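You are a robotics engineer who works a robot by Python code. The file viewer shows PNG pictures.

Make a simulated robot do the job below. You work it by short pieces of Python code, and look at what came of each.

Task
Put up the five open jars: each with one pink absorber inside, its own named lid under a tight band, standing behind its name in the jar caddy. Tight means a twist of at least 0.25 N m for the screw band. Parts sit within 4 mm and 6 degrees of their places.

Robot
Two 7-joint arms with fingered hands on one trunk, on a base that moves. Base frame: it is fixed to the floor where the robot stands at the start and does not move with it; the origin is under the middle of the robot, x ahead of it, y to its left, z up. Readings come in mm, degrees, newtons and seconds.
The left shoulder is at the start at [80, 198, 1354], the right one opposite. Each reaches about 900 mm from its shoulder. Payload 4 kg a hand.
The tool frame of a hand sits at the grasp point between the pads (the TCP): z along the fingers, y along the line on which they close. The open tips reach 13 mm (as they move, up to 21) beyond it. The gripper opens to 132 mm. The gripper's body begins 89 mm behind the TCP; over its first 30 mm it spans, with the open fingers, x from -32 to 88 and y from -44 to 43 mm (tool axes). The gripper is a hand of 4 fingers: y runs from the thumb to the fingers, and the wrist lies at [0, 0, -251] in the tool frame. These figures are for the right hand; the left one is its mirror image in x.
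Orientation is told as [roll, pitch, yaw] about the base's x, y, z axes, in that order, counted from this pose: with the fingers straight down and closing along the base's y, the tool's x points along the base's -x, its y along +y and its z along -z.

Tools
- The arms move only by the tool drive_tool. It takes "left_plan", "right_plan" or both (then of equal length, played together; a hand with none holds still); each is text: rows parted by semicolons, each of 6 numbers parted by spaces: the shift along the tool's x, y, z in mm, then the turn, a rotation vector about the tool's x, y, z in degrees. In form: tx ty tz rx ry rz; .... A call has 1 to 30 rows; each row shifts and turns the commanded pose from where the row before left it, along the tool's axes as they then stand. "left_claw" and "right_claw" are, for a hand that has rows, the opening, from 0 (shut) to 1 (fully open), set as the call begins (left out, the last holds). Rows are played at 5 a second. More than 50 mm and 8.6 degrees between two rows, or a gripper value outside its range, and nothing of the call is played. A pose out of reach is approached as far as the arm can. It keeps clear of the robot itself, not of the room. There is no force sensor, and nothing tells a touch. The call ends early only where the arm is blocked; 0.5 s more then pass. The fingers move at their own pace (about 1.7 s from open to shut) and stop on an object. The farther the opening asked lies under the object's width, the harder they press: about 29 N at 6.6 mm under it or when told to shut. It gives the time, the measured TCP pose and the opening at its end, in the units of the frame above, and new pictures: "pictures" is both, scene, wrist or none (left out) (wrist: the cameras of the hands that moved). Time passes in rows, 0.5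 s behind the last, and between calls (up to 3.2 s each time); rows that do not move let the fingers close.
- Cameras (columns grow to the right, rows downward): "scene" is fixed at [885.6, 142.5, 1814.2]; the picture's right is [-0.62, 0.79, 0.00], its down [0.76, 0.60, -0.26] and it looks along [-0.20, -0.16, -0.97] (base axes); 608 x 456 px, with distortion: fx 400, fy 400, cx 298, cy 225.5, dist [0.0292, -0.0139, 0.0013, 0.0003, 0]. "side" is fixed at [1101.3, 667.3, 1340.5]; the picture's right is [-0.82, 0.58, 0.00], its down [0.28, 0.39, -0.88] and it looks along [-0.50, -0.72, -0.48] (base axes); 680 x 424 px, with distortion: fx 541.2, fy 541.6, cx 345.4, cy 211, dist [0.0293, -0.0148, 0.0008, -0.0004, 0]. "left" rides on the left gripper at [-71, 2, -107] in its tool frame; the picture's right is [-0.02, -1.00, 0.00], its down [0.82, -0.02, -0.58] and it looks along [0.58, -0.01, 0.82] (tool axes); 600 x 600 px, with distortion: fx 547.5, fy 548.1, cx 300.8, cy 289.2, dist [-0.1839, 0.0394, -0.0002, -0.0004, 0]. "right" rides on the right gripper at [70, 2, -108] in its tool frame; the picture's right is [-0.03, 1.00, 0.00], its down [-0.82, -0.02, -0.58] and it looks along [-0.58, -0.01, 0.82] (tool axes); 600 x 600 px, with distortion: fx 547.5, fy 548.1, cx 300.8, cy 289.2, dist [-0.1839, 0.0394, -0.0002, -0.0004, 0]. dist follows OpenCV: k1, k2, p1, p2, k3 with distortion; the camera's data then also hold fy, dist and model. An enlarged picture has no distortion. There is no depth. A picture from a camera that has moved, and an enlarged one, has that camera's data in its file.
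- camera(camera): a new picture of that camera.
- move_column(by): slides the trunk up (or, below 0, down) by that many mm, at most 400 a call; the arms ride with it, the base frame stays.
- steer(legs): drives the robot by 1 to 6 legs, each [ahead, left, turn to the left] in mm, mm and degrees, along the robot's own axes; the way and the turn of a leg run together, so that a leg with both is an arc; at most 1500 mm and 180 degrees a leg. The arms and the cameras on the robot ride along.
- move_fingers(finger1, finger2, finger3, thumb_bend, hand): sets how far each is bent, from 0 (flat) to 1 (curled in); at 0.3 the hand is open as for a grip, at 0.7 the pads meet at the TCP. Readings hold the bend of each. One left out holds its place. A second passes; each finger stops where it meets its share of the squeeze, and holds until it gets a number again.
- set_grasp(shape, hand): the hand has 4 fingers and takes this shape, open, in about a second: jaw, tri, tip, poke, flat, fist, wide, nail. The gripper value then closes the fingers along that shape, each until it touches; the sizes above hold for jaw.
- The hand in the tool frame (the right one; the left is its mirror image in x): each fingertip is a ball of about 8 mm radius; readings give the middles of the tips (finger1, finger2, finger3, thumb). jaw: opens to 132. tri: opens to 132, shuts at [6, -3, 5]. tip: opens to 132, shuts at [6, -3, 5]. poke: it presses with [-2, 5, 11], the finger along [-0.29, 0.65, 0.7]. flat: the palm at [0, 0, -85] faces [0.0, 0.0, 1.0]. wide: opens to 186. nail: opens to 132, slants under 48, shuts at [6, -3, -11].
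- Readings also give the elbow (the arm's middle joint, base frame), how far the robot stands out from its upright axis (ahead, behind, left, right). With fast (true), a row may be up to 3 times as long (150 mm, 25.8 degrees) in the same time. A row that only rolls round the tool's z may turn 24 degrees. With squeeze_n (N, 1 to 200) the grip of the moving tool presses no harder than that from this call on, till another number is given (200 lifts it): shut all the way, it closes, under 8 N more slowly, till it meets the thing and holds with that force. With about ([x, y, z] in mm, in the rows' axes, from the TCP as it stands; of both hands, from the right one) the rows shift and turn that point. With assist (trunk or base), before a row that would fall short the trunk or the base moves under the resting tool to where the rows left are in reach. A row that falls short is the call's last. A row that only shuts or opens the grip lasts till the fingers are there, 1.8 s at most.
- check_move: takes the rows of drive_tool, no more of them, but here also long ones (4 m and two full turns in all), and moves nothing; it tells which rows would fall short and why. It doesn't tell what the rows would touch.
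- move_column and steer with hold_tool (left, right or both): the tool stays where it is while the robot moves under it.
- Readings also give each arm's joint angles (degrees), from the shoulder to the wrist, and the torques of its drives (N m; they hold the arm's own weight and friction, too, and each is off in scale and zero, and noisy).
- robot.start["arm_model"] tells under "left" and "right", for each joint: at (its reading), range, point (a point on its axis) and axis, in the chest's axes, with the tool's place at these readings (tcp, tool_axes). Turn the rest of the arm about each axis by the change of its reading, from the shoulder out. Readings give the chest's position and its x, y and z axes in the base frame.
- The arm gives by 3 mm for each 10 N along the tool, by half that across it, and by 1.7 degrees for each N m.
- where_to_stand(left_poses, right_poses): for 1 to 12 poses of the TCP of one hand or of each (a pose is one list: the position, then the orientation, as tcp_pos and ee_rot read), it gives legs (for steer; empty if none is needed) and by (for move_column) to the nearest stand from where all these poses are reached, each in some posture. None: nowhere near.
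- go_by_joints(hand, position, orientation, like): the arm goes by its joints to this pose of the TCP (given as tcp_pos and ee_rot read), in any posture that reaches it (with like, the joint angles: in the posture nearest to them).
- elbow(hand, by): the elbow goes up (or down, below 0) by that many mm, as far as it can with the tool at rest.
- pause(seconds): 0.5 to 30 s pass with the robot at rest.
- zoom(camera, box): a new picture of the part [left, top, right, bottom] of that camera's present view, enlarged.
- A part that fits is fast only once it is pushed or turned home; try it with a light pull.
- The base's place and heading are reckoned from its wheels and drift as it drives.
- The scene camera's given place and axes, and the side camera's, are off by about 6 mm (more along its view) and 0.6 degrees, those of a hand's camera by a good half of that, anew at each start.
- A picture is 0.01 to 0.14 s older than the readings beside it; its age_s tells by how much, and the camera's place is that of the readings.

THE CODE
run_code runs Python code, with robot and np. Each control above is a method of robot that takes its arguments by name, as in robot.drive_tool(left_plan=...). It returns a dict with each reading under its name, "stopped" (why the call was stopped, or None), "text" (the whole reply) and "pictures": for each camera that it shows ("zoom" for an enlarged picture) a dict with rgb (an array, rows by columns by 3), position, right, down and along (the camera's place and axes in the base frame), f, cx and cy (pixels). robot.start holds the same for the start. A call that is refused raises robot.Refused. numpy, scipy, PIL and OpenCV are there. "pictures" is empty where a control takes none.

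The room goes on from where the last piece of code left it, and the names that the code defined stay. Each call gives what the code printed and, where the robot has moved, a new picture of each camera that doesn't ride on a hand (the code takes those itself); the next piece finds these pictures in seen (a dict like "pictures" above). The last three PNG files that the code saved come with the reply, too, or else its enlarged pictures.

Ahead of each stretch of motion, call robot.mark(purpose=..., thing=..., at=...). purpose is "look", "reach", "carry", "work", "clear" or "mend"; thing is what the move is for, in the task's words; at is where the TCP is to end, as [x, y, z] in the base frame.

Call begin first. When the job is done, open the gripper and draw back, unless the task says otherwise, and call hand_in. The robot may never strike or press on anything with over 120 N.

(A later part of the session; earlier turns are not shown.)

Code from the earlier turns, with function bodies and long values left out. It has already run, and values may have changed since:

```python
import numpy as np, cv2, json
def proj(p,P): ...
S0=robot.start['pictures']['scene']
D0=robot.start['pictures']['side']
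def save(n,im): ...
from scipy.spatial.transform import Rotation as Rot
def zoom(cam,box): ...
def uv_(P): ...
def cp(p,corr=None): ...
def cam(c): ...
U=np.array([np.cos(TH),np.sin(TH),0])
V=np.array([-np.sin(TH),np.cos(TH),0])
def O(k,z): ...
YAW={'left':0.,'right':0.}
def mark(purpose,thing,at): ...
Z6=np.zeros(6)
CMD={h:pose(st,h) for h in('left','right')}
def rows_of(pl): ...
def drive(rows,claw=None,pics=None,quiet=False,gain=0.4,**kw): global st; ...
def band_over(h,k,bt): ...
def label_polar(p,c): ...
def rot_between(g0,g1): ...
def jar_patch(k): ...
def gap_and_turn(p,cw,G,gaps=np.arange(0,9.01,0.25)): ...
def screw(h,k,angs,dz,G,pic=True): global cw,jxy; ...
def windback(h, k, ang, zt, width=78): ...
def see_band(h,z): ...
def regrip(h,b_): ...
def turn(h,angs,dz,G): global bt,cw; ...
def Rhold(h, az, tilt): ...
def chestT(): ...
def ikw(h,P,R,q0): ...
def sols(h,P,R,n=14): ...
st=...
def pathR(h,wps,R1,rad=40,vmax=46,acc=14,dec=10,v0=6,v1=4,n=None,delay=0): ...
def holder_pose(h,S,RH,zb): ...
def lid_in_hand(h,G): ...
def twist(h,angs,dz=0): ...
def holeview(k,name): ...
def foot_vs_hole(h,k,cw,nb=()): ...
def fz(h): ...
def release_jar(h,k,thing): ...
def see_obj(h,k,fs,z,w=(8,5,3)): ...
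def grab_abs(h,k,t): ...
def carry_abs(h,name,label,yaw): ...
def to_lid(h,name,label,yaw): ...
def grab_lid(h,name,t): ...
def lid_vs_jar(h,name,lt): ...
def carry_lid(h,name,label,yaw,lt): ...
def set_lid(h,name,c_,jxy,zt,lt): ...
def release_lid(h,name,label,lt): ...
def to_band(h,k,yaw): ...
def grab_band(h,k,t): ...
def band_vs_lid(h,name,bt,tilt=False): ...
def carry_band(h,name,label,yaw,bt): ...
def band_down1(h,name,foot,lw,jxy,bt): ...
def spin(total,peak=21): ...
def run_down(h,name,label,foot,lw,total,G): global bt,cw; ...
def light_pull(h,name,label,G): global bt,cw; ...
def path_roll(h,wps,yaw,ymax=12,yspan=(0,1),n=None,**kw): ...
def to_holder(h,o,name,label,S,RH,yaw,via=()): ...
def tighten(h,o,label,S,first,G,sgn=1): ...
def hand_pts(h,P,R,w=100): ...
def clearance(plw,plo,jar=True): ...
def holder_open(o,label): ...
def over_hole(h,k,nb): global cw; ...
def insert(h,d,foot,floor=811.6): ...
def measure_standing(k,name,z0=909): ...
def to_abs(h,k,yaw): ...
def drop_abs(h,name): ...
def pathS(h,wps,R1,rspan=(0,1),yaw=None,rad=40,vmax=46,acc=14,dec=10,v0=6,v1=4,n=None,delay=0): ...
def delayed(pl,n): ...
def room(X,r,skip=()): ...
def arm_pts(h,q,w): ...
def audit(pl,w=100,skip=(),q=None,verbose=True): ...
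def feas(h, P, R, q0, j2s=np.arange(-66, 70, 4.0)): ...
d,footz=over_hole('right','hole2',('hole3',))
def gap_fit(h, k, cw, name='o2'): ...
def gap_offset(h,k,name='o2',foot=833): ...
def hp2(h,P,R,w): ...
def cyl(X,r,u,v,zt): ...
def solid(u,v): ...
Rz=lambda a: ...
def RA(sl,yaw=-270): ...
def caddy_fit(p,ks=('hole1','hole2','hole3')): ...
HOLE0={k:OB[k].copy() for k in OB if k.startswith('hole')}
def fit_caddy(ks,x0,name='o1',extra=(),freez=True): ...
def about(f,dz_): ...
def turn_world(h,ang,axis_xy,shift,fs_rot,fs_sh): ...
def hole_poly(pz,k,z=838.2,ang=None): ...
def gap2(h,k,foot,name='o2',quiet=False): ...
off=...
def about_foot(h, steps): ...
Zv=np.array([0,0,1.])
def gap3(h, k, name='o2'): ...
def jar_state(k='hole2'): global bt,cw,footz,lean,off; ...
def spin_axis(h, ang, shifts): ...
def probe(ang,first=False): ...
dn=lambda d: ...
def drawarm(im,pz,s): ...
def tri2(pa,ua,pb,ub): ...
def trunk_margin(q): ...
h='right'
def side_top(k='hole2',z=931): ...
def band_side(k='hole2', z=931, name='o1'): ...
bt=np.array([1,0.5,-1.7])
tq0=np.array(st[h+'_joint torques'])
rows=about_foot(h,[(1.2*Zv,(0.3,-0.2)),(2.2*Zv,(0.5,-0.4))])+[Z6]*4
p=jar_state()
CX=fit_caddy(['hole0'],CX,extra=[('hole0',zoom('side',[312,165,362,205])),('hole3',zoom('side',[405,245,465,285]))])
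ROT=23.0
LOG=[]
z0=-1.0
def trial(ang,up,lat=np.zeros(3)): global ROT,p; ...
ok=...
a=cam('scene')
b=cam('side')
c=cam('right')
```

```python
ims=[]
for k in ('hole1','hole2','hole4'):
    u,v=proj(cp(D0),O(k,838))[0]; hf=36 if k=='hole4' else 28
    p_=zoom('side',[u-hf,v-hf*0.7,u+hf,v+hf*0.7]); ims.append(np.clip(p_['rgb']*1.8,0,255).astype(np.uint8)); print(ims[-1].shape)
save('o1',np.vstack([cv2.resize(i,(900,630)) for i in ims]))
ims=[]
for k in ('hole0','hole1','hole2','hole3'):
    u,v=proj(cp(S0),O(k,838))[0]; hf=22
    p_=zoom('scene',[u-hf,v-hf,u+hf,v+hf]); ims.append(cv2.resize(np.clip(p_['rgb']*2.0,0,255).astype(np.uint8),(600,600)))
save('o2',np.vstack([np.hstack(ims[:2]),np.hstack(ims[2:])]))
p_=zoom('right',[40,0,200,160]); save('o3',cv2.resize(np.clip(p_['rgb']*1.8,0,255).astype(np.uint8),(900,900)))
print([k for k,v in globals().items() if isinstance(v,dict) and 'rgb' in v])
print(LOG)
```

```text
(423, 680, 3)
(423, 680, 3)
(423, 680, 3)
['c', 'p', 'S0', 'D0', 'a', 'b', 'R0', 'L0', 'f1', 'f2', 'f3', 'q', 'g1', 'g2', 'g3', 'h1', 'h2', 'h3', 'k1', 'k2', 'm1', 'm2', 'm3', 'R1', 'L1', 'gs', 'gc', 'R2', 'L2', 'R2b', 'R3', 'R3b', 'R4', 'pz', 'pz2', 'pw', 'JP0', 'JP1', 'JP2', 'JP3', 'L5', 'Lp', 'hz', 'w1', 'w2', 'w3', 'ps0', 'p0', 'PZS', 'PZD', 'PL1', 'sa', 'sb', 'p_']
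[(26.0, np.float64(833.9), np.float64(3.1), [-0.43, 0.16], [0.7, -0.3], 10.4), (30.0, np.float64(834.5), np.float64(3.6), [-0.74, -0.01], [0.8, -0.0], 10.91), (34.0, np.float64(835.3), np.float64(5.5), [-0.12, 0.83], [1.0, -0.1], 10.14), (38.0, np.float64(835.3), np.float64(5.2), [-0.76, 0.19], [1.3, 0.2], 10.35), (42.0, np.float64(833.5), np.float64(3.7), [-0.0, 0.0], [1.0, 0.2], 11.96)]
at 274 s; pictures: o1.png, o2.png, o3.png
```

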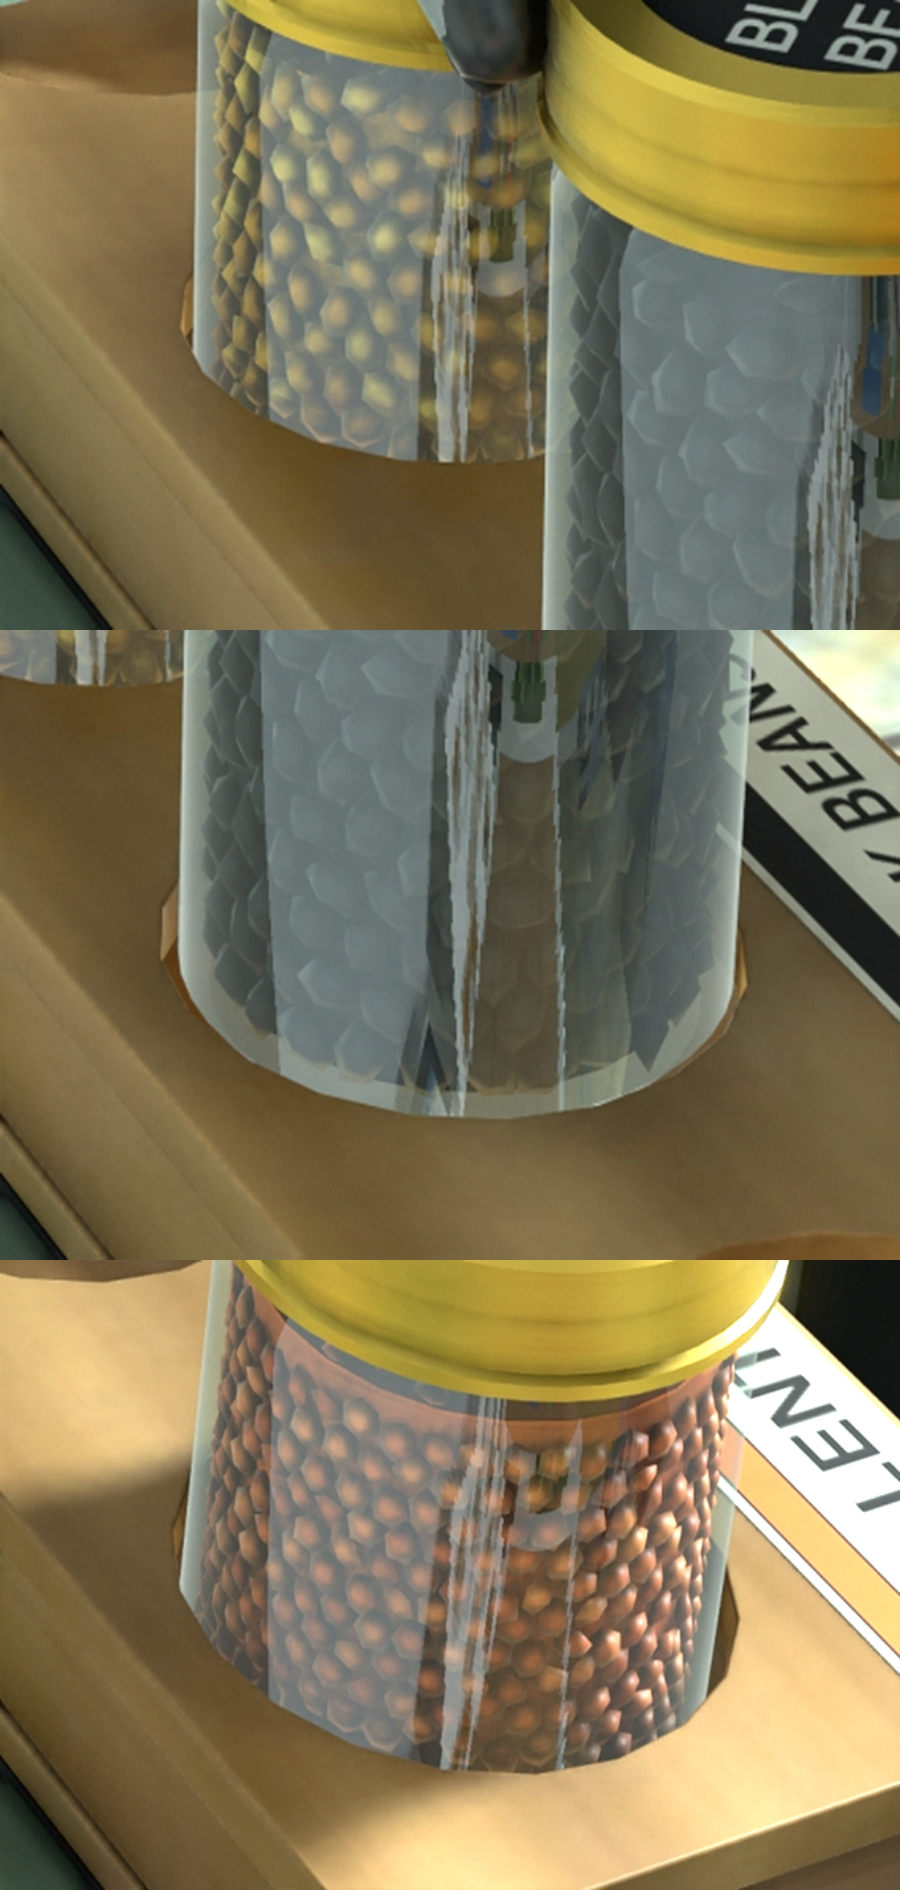

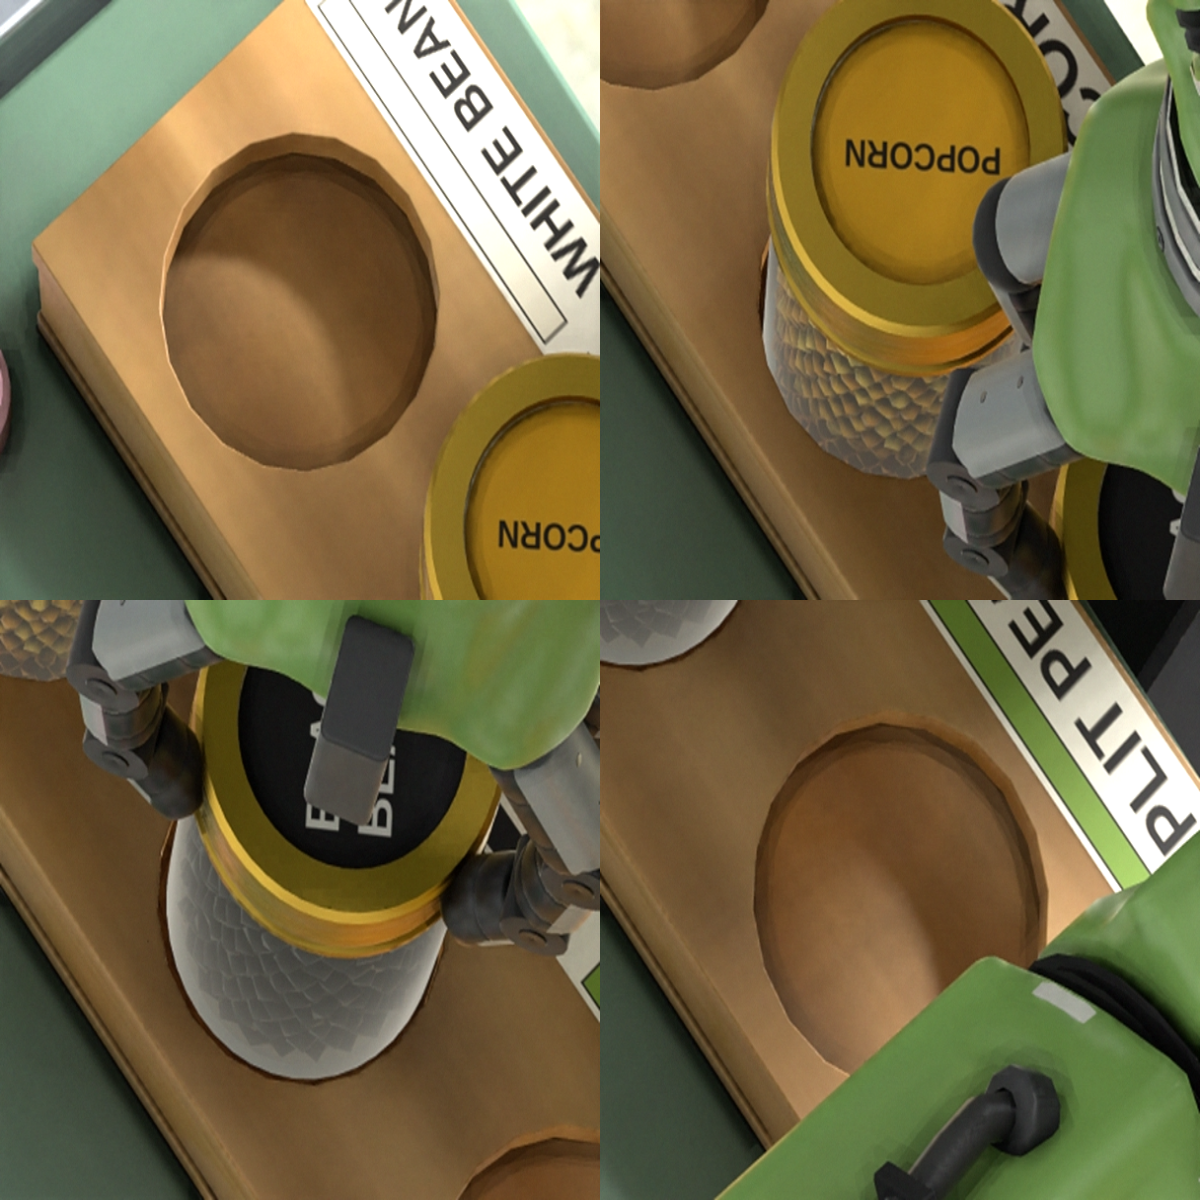

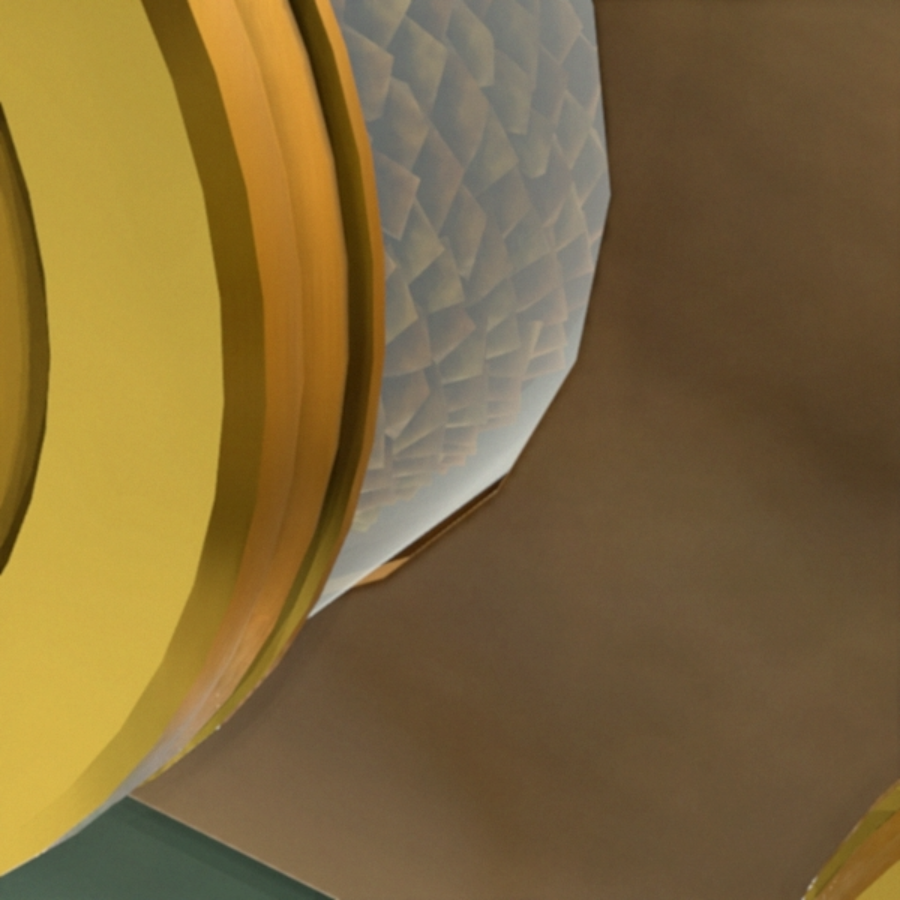

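```python
def rows_direct(h,wps):
    P,R=CMD[h]; out=[]
    for P1,R1 in wps:
        out.append(np.r_[R.T@(P1-P),np.degrees(Rot.from_matrix(R.T@R1).as_rotvec())]); P,R=P1,R1
    return out
def orbit(h,rad,a0,turns,n=12,dz=0.0,dz_end=0.0,sg=-1):
    P0_,R0_=CMD[h]; N=int(round(turns*n)); w=[]
    for i in range(N+3):
        r=rad*min(1,(i+1)/2.0)*min(1,(N+2-i)/3.0); a=np.radians(a0+sg*360.0*i/n)
        z=-dz*i/(N+2)-dz_end*max(0,(i-N+1)/3.0)
        w.append((P0_+r*(np.cos(a)*U+np.sin(a)*V)+z*Zv,R0_))
    return rows_direct(h,w)
print(U,V,Zv,fz(h),z0,tq0)
h='right'
mark('mend','black beans jar',O('hole2',908))
drive({h:orbit(h,5.0,-30,1.25,dz_end=1.5)},pics='wrist',gain=0)
p=jar_state(); print(st[h+'_joint torques']); band_side()
```

```text
[ 0.97 -0.25  0.  ] [0.25 0.97 0.  ] [0. 0. 1.] 2.7392870201091455 -1.0 [-2.12  3.13 14.17  3.73  0.11  0.26  0.21]
right meas-cmd [-0.46  0.38  1.64] [0.54 0.04 0.12]
right uvz [500.91 168.55 928.8 ] rpy [ 1.    2.3  34.22] w 57.5 q [-50.6, -56.0, 78.4, 85.4, 126.9, 141.3, 52.5] 
   tq [-1.85, 1.81, 10.46, 1.75, 0.15, 0.43, 0.24] tips [[18.2, 36.6, 5.6], [-17.9, 35.6, 4.6], [-18.0, -36.1, 5.0], [19.3, -37.7, 4.7]]
clock 278.4 stopped None chest z 1357.7
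held: centre in tool [ 0.08  0.12 -3.46] tilt in tool (deg) [ 1.6  -0.63] world [527.14  38.58 932.27] world tilt [ 1.2  -1.29] med px 0.36 n 94
bt [ 1.08  0.96 -1.72] foot z 832.9 give 2.6 dtq [ 0.27 -1.32 -3.71 -1.98  0.04  0.17  0.03]
foot - hole in UV [-0.06  0.97] hole shift [0.32 1.02] res jar 0.04 hole 0.04 121
lean UV deg [ 1.63 -0.97]
[-1.85, 1.81, 10.46, 1.75, 0.15, 0.43, 0.24]
band top by its lower edge [931.2 931.8 932.2 932.9]
at 278 s; pictures: scene, side, o2.png, o3.png, o1.png
```

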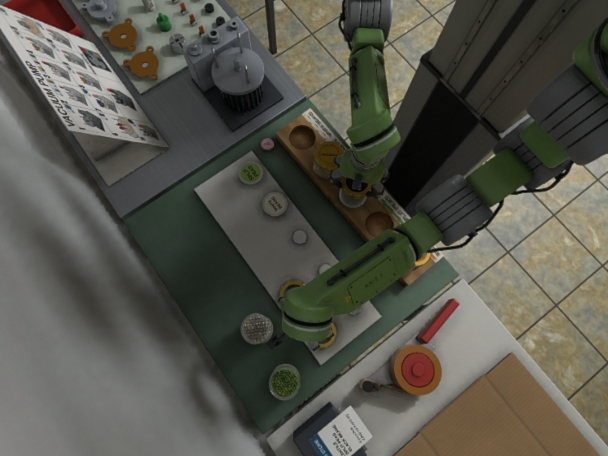

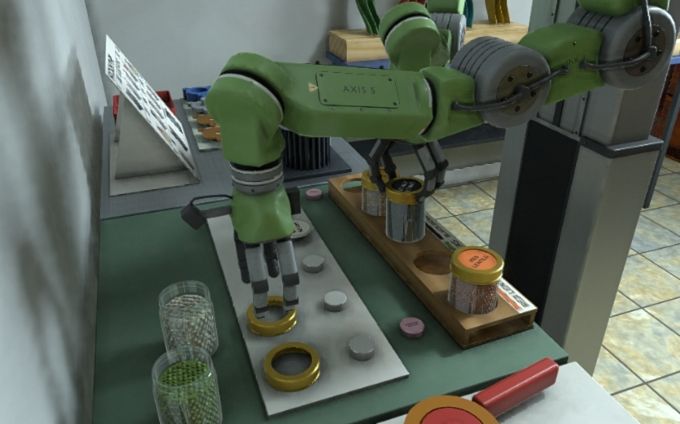

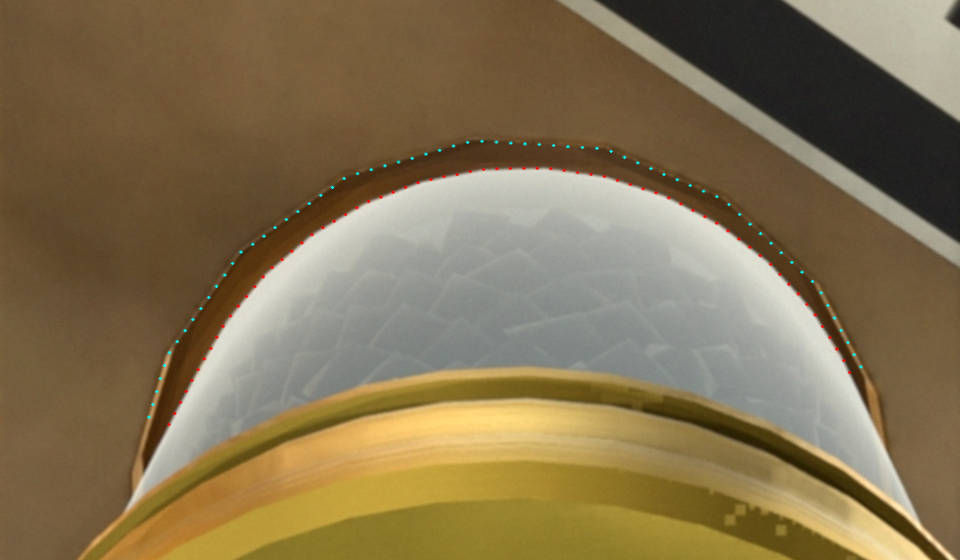

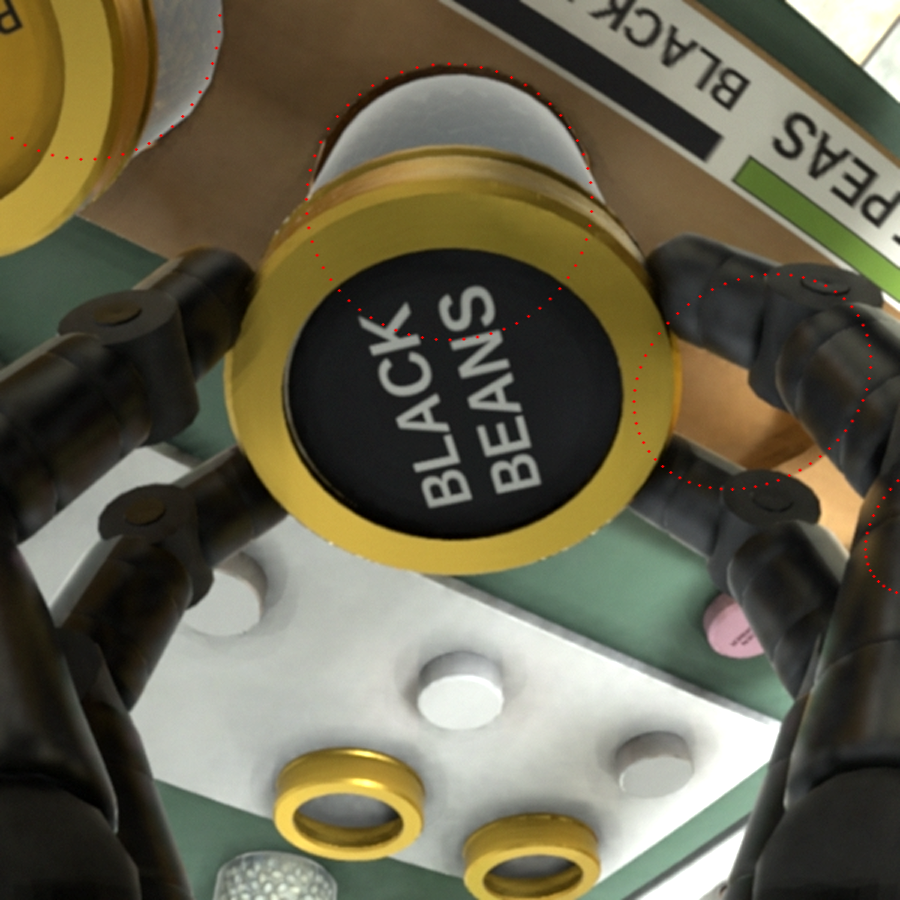

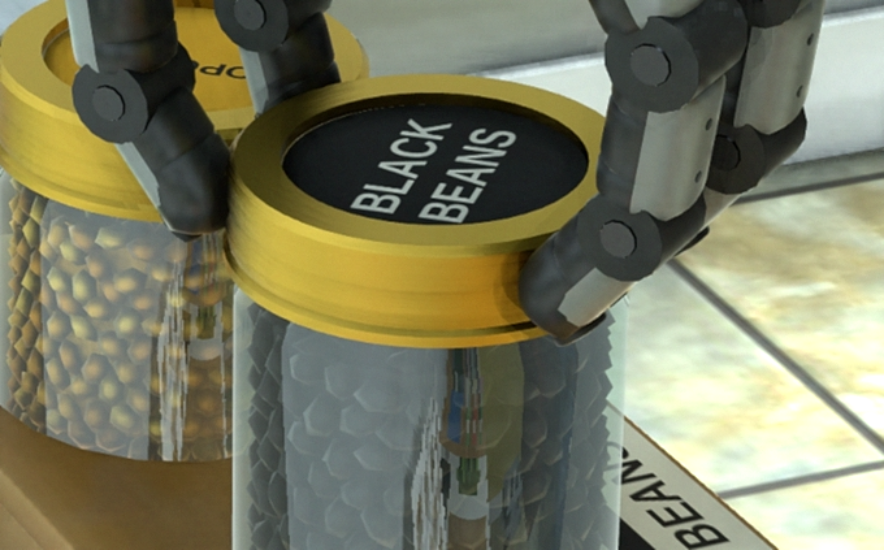

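```python
P0_,R0_=CMD[h]; d=0.26*U-0.97*V
w=[(P0_+2.6*Zv,R0_),(P0_+5.2*Zv+0.5*d,R0_),(P0_+5.2*Zv+3.2*d,R0_),(P0_+5.2*Zv+3.6*d,R0_),(P0_+2.5*Zv+3.6*d,R0_),(P0_-0.5*Zv+3.6*d,R0_),(P0_-3.0*Zv+3.4*d,R0_)]
drive({h:rows_direct(h,w)},pics='wrist',gain=0)
p=jar_state(); print(st[h+'_joint torques']); band_side()
```

```text
right meas-cmd [-0.3   1.99  5.54] [0.82 0.14 0.01]
right uvz [501.55 166.86 929.7 ] rpy [ 1.3   2.3  34.12] w 57.7 q [-50.1, -56.2, 78.0, 85.9, 127.1, 141.2, 52.1] 
   tq [-0.5, 0.33, 7.73, 0.64, -0.58, -0.19, 0.24] tips [[18.3, 36.6, 4.3], [-17.7, 36.6, 4.1], [-18.0, -36.1, 5.0], [19.3, -37.7, 4.7]]
clock 280.3 stopped None chest z 1357.8
held: centre in tool [ 1.27  1.82 -2.23] tilt in tool (deg) [ 1.57 -0.67] world [525.6   37.96 932.02] world tilt [ 1.35 -1.61] med px 0.35 n 94
bt [ 0.98  1.16 -1.69] foot z 833.2 give 6.5 dtq [ 1.62 -2.8  -6.44 -3.09 -0.69 -0.45  0.03]
foot - hole in UV [-0.76 -0.62] hole shift [-0.8  1.9] res jar 0.05 hole 0.06 110
lean UV deg [ 2.04 -0.95]
[-0.5, 0.33, 7.73, 0.64, -0.58, -0.19, 0.24]
band top by its lower edge [931.7 932.3 932.7 933.5]
at 280 s; pictures: scene, side, o2.png, o3.png, o1.png
```

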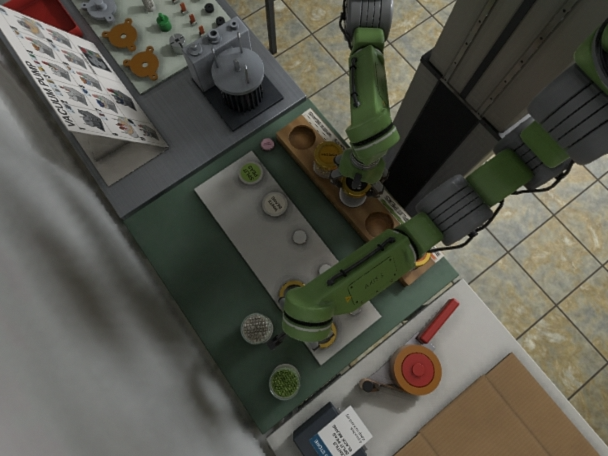

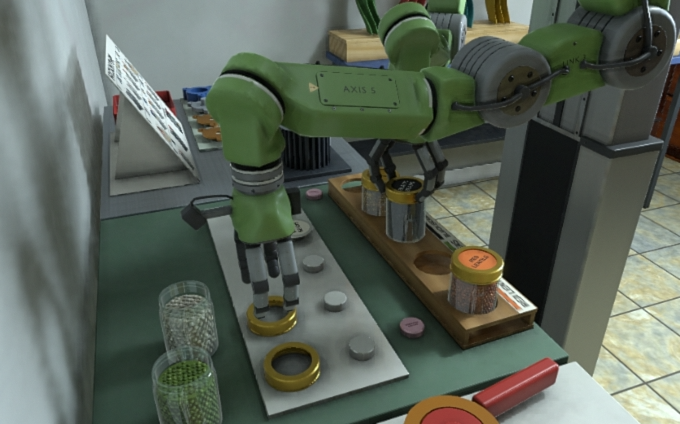

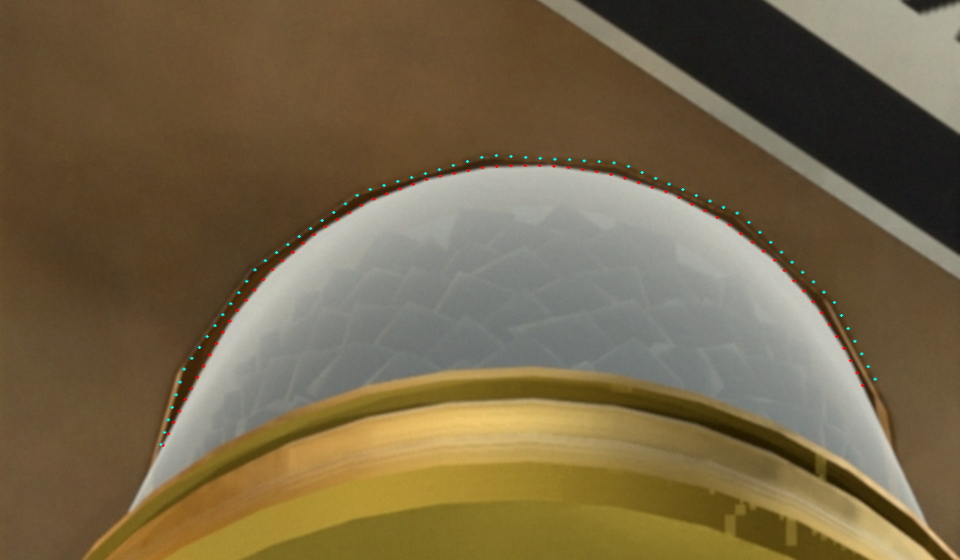

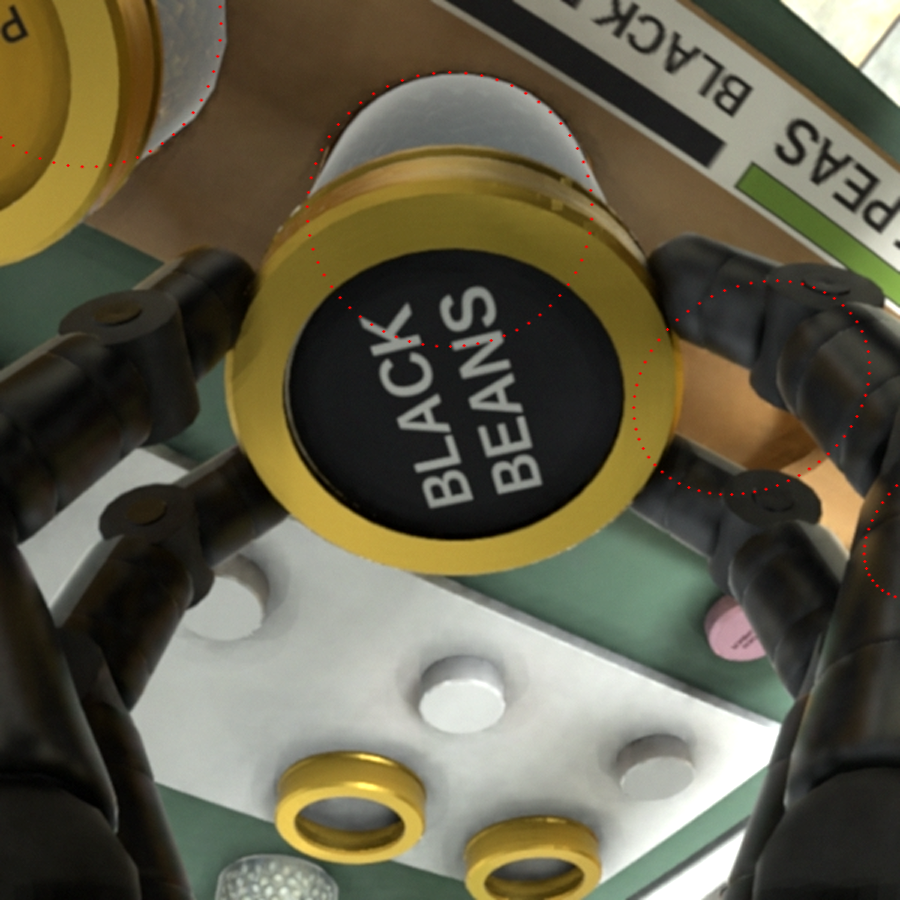

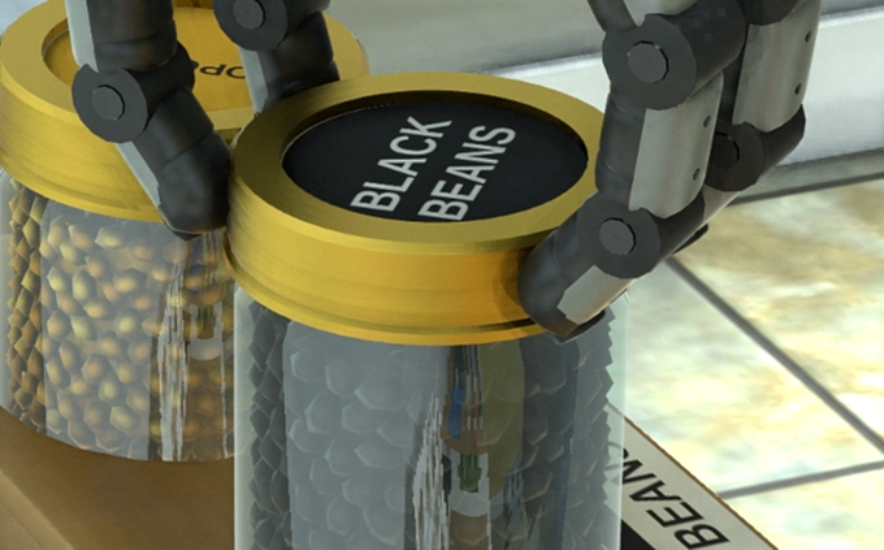

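```python
names=[k for k,v in globals().items() if isinstance(v,dict) and 'rgb' in v]
tiles=[]; used=[]
for nme in names:
    p_=globals()[nme]
    try: q_=cp(p_)
    except Exception as e: continue
    c_=np.r_[HOLE0['hole2'] if isinstance(HOLE0,dict) else HOLE0[2],838.2]
    if (c_-q_['position'])@q_['along']<=0: continue
    uv=proj(q_,np.array([c_+50*np.array([np.cos(a),np.sin(a),0]) for a in np.linspace(0,6.28,12)]))
    H_,W_=p_['rgb'].shape[:2]; lo=uv.min(0); hi=uv.max(0); cc=(lo+hi)/2
    if not(0<cc[0]<W_ and 0<cc[1]<H_): continue
    s_=(hi-lo).max()
    if s_<70: continue
    M=np.array([[300/s_,0,150-cc[0]*300/s_],[0,300/s_,150-cc[1]*300/s_]])
    t_=cv2.warpAffine(np.clip(p_['rgb']*1.9,0,255).astype(np.uint8),M,(300,300),flags=cv2.INTER_CUBIC); cv2.putText(t_,nme,(5,20),0,0.7,(255,0,0),2); tiles.append(t_); used.append((nme,int(s_)))
print(used)
while len(tiles)%5: tiles.append(np.zeros((300,300,3),np.uint8))
save('o1',np.vstack([np.hstack(tiles[i:i+5]) for i in range(0,len(tiles),5)]))
u,v=proj(cp(D0),O('hole4',820)+50*V)[0]; p_=zoom('side',[u-60,v-45,u+60,v+35]); save('o2',cv2.resize(np.clip(p_['rgb']*2.4,0,255).astype(np.uint8),None,fx=1.8,fy=1.8))
u,v=proj(cp(D0),O('hole3',830))[0]; p_=zoom('side',[u-50,v-40,u+40,v+30]); save('o3',cv2.resize(np.clip(p_['rgb']*2.6,0,255).astype(np.uint8),None,fx=1.8,fy=1.8))
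```

```text
[('c', 250), ('p', 249), ('R0', 129), ('q', 624), ('h1', 132), ('h3', 106), ('L1', 142), ('gs', 139), ('gc', 101), ('L2', 88), ('pz', 405), ('hz', 295), ('w3', 199), ('PZS', 75), ('PL1', 132)]
at 280 s; pictures: o1.png, o2.png, o3.png
```

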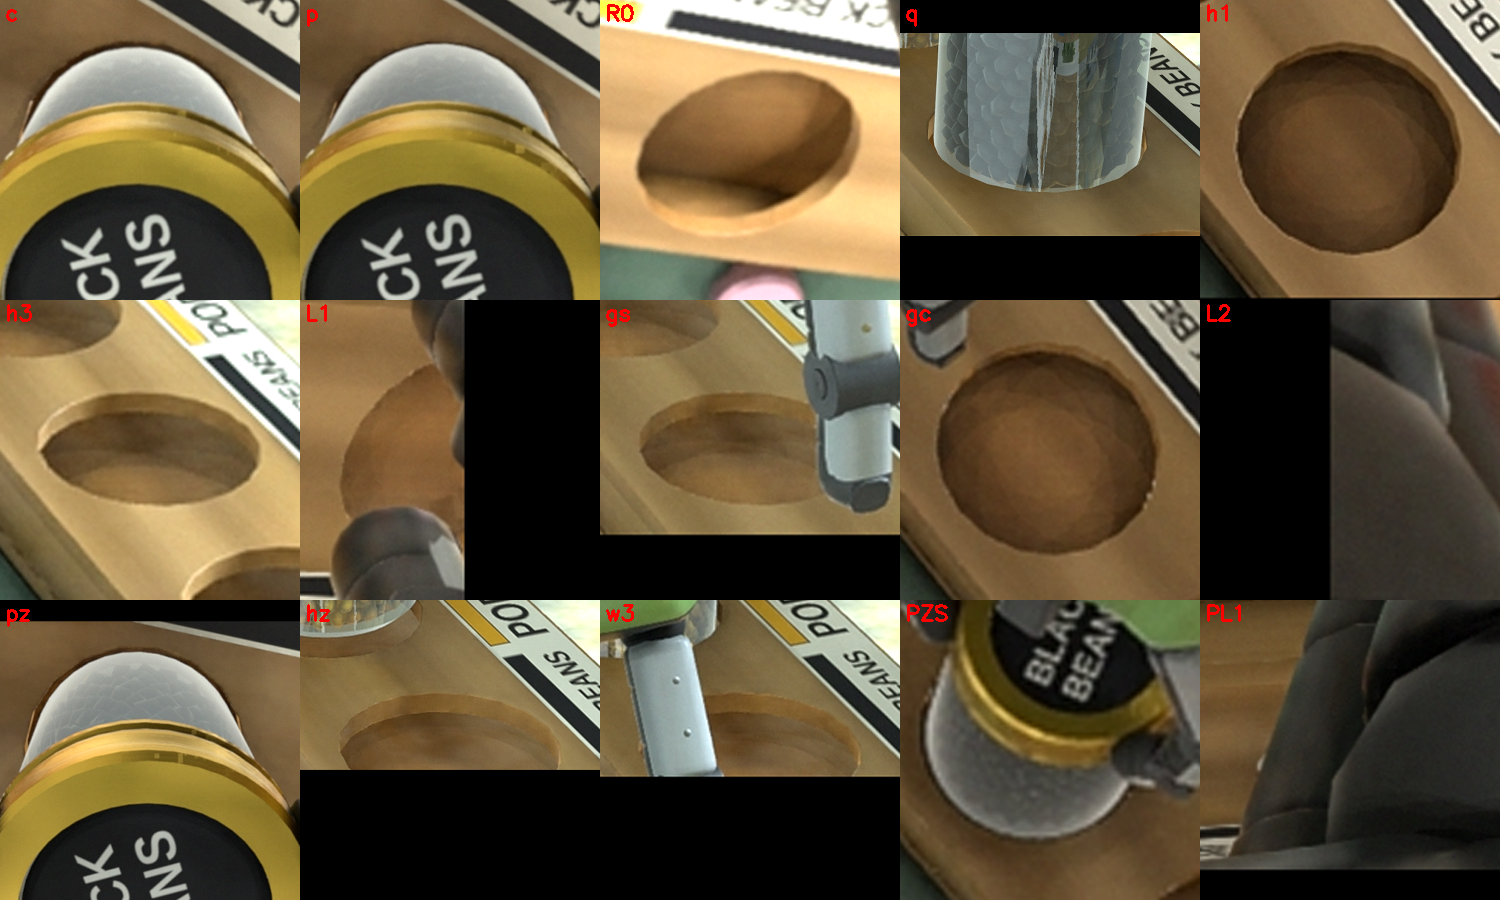

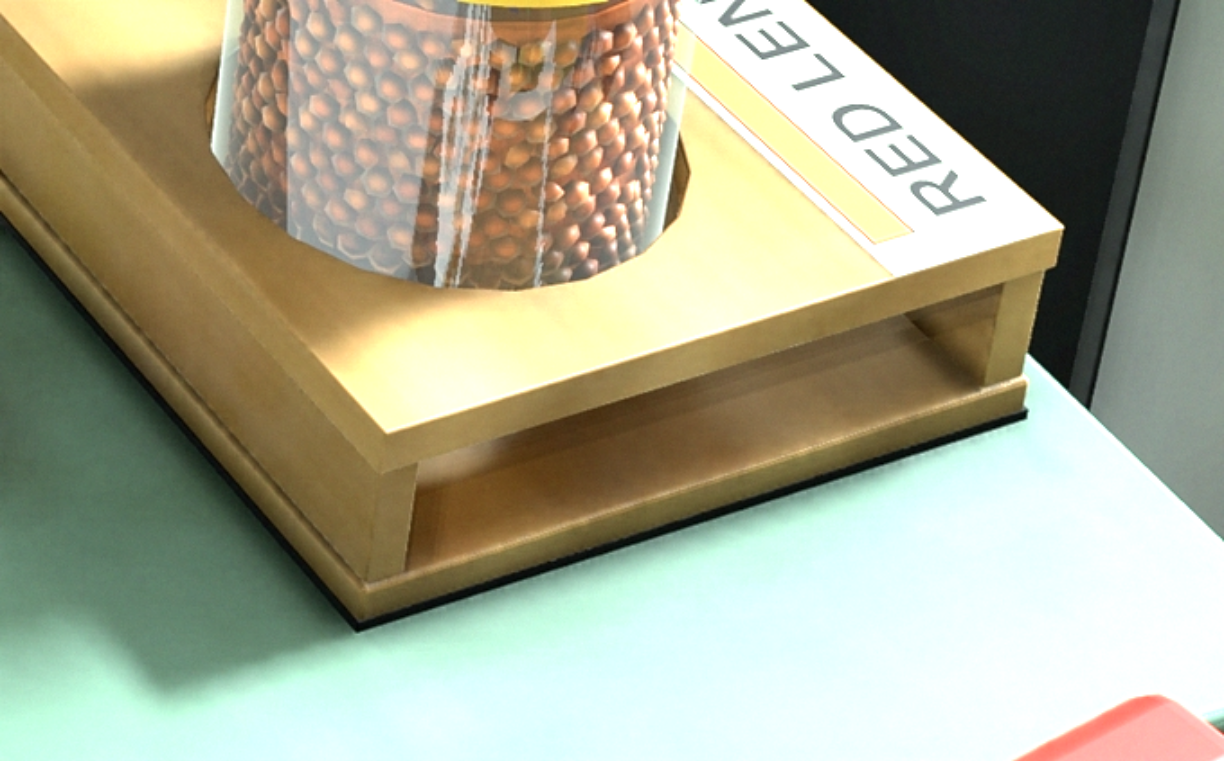

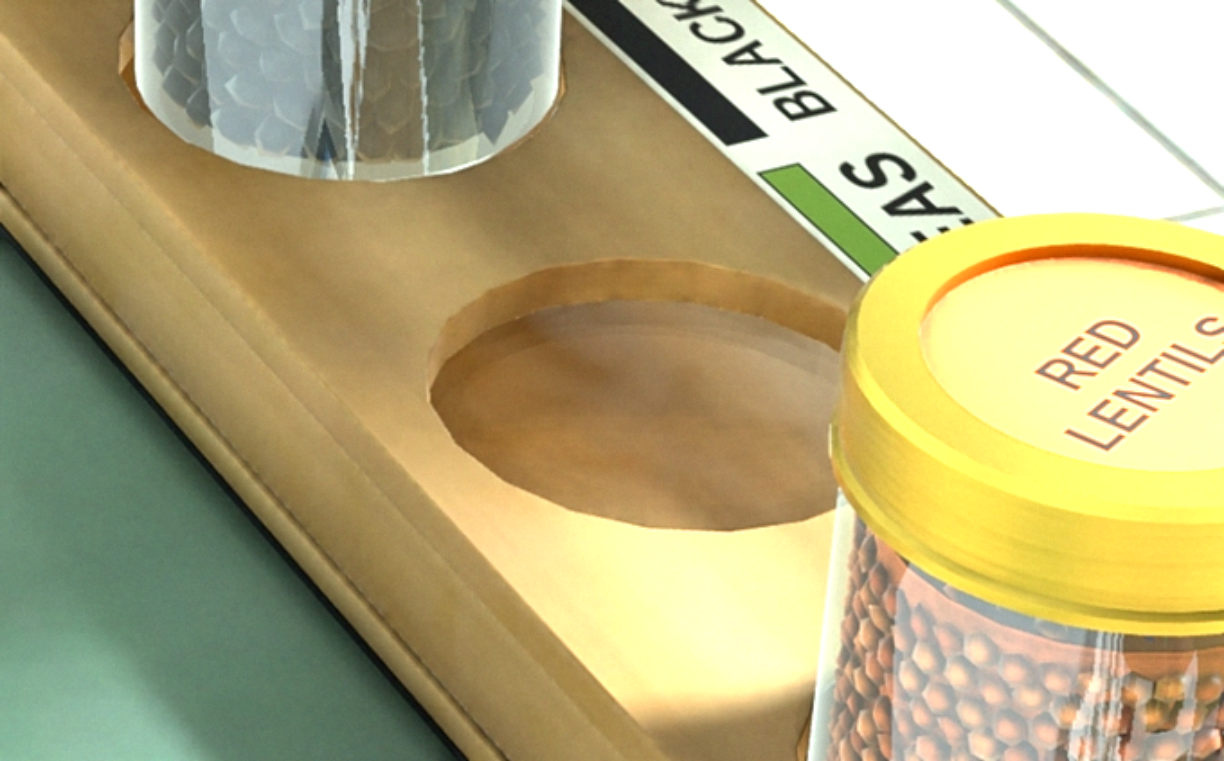

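```python
def gaps(k,name='o1'):
    u,v=proj(cp(D0),O(k,838))[0]; a_=zoom('side',[u-26,v-14,u+26,v+18])
    u,v=proj(cp(S0),O(k,838))[0]; b_=zoom('scene',[u-19,v-14,u+19,v+18])
    A=cv2.resize(np.clip(a_['rgb']*2.0,0,255).astype(np.uint8),None,fx=1.8,fy=1.8,interpolation=cv2.INTER_CUBIC); B=np.clip(b_['rgb']*2.2,0,255).astype(np.uint8); B=cv2.resize(B,(A.shape[1],int(B.shape[0]*A.shape[1]/B.shape[1])),interpolation=cv2.INTER_CUBIC)
    save(name,np.vstack([A,B])); return a_,b_
ga,gb=gaps('hole2')
```

```text
at 280 s; pictures: o1.png
```

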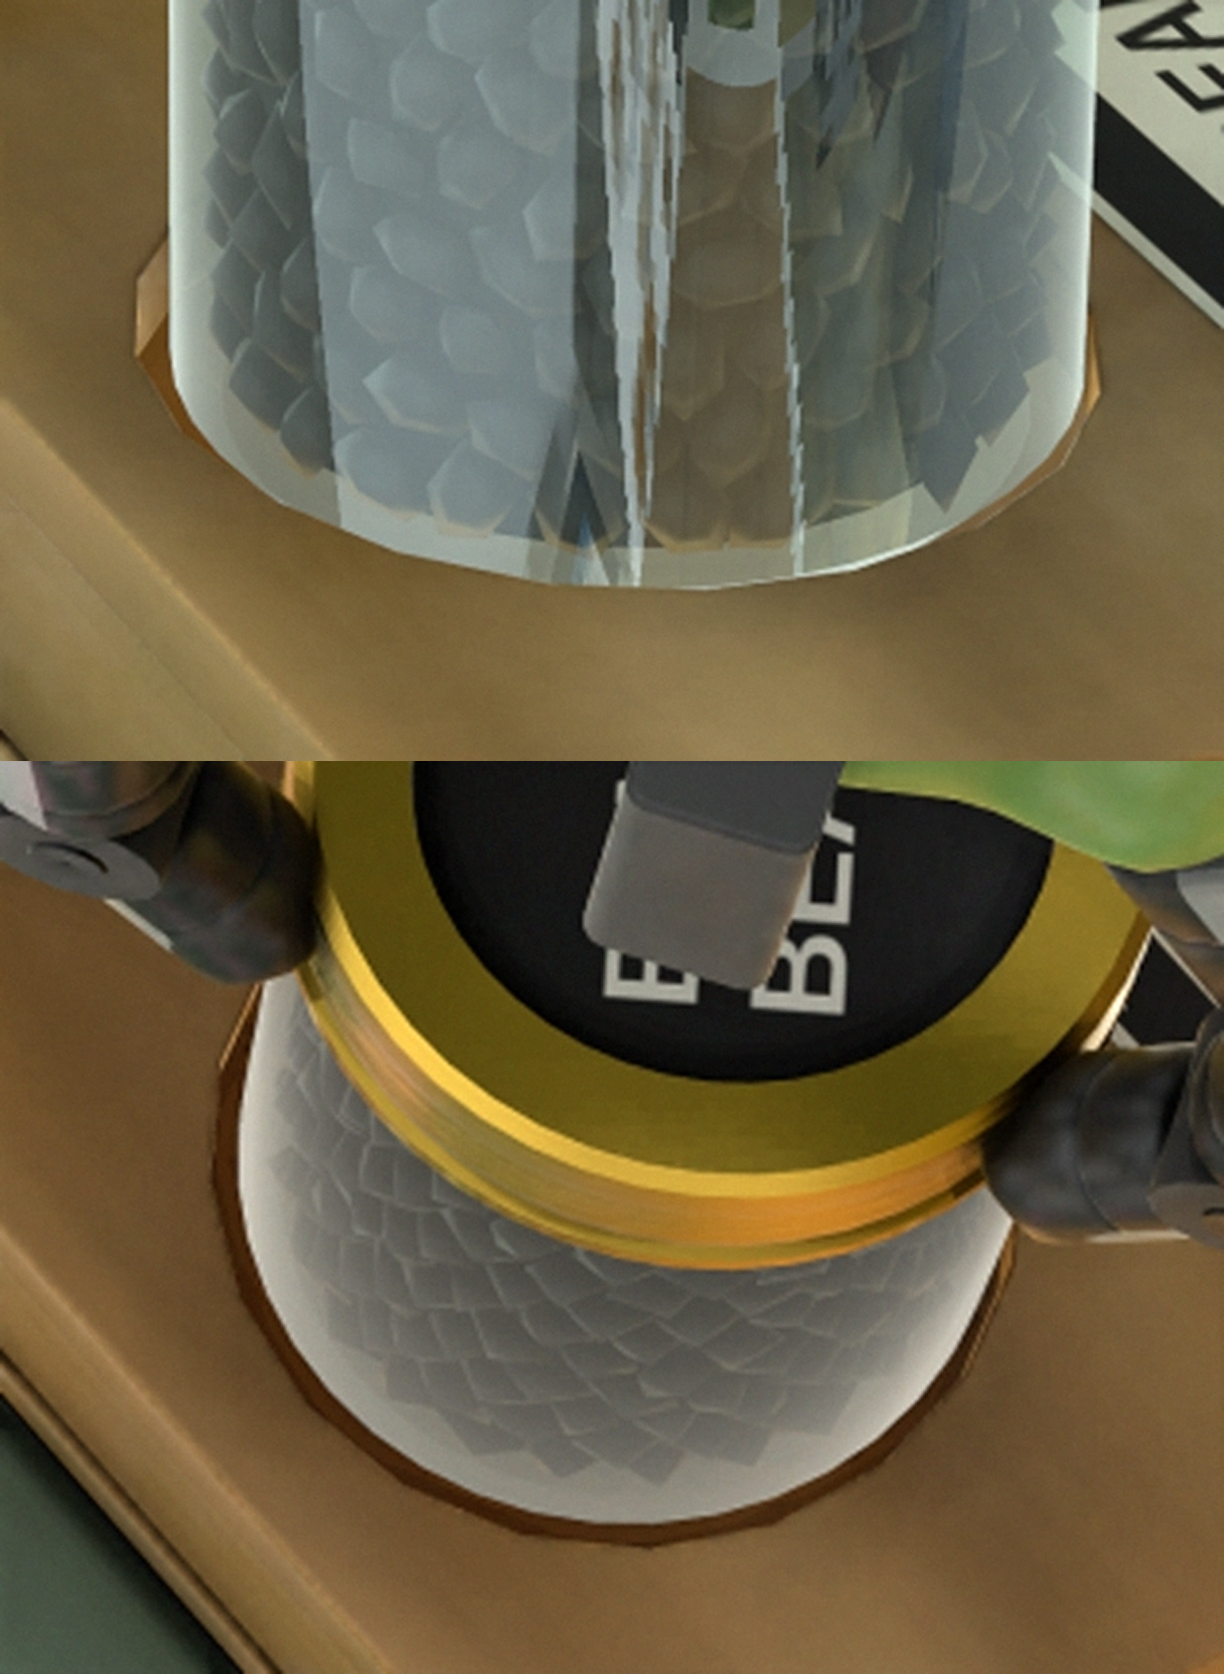

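```python
P0_,R0_=CMD[h]; d=3.2*U+2.9*V
w=[(P0_+4*Zv+0.2*d,R0_),(P0_+8.2*Zv+0.4*d,R0_),(P0_+8.2*Zv+d,R0_)]
drive({h:rows_direct(h,w)},pics='wrist',gain=0)
p=jar_state(); print(st[h+'_joint torques']); ga,gb=gaps('hole2')
```

```text
right meas-cmd [-2.62  0.28 -0.66] [ 0.65  0.61 -0.2 ]
right uvz [502.93 167.52 931.7 ] rpy [ 1.3   2.8  33.92] w 57.7 q [-50.0, -55.7, 78.9, 84.5, 126.4, 142.3, 51.3] 
   tq [0.52, 4.98, 15.75, 4.07, -0.77, -0.59, 0.21] tips [[19.0, 36.8, 4.7], [-17.7, 36.6, 4.1], [-18.4, -35.4, 5.2], [19.3, -37.7, 4.7]]
clock 281.4 stopped None chest z 1358.1
held: centre in tool [ 0.39 -0.16 -0.74] tilt in tool (deg) [ 1.14 -0.85] world [528.52  36.71 932.46] world tilt [ 2.28 -1.48] med px 0.39 n 93
bt [ 1.07  1.17 -1.23] foot z 834.2 give 0.3 dtq [ 2.64  1.85  1.58  0.34 -0.88 -0.85  0.  ]
foot - hole in UV [-0.73  0.36] hole shift [ 0.52 -0.54] res jar 0.06 hole 0.04 121
lean UV deg [ 2.78 -0.6 ]
[0.52, 4.98, 15.75, 4.07, -0.77, -0.59, 0.21]
at 281 s; pictures: scene, side, o2.png, o3.png, o1.png
```

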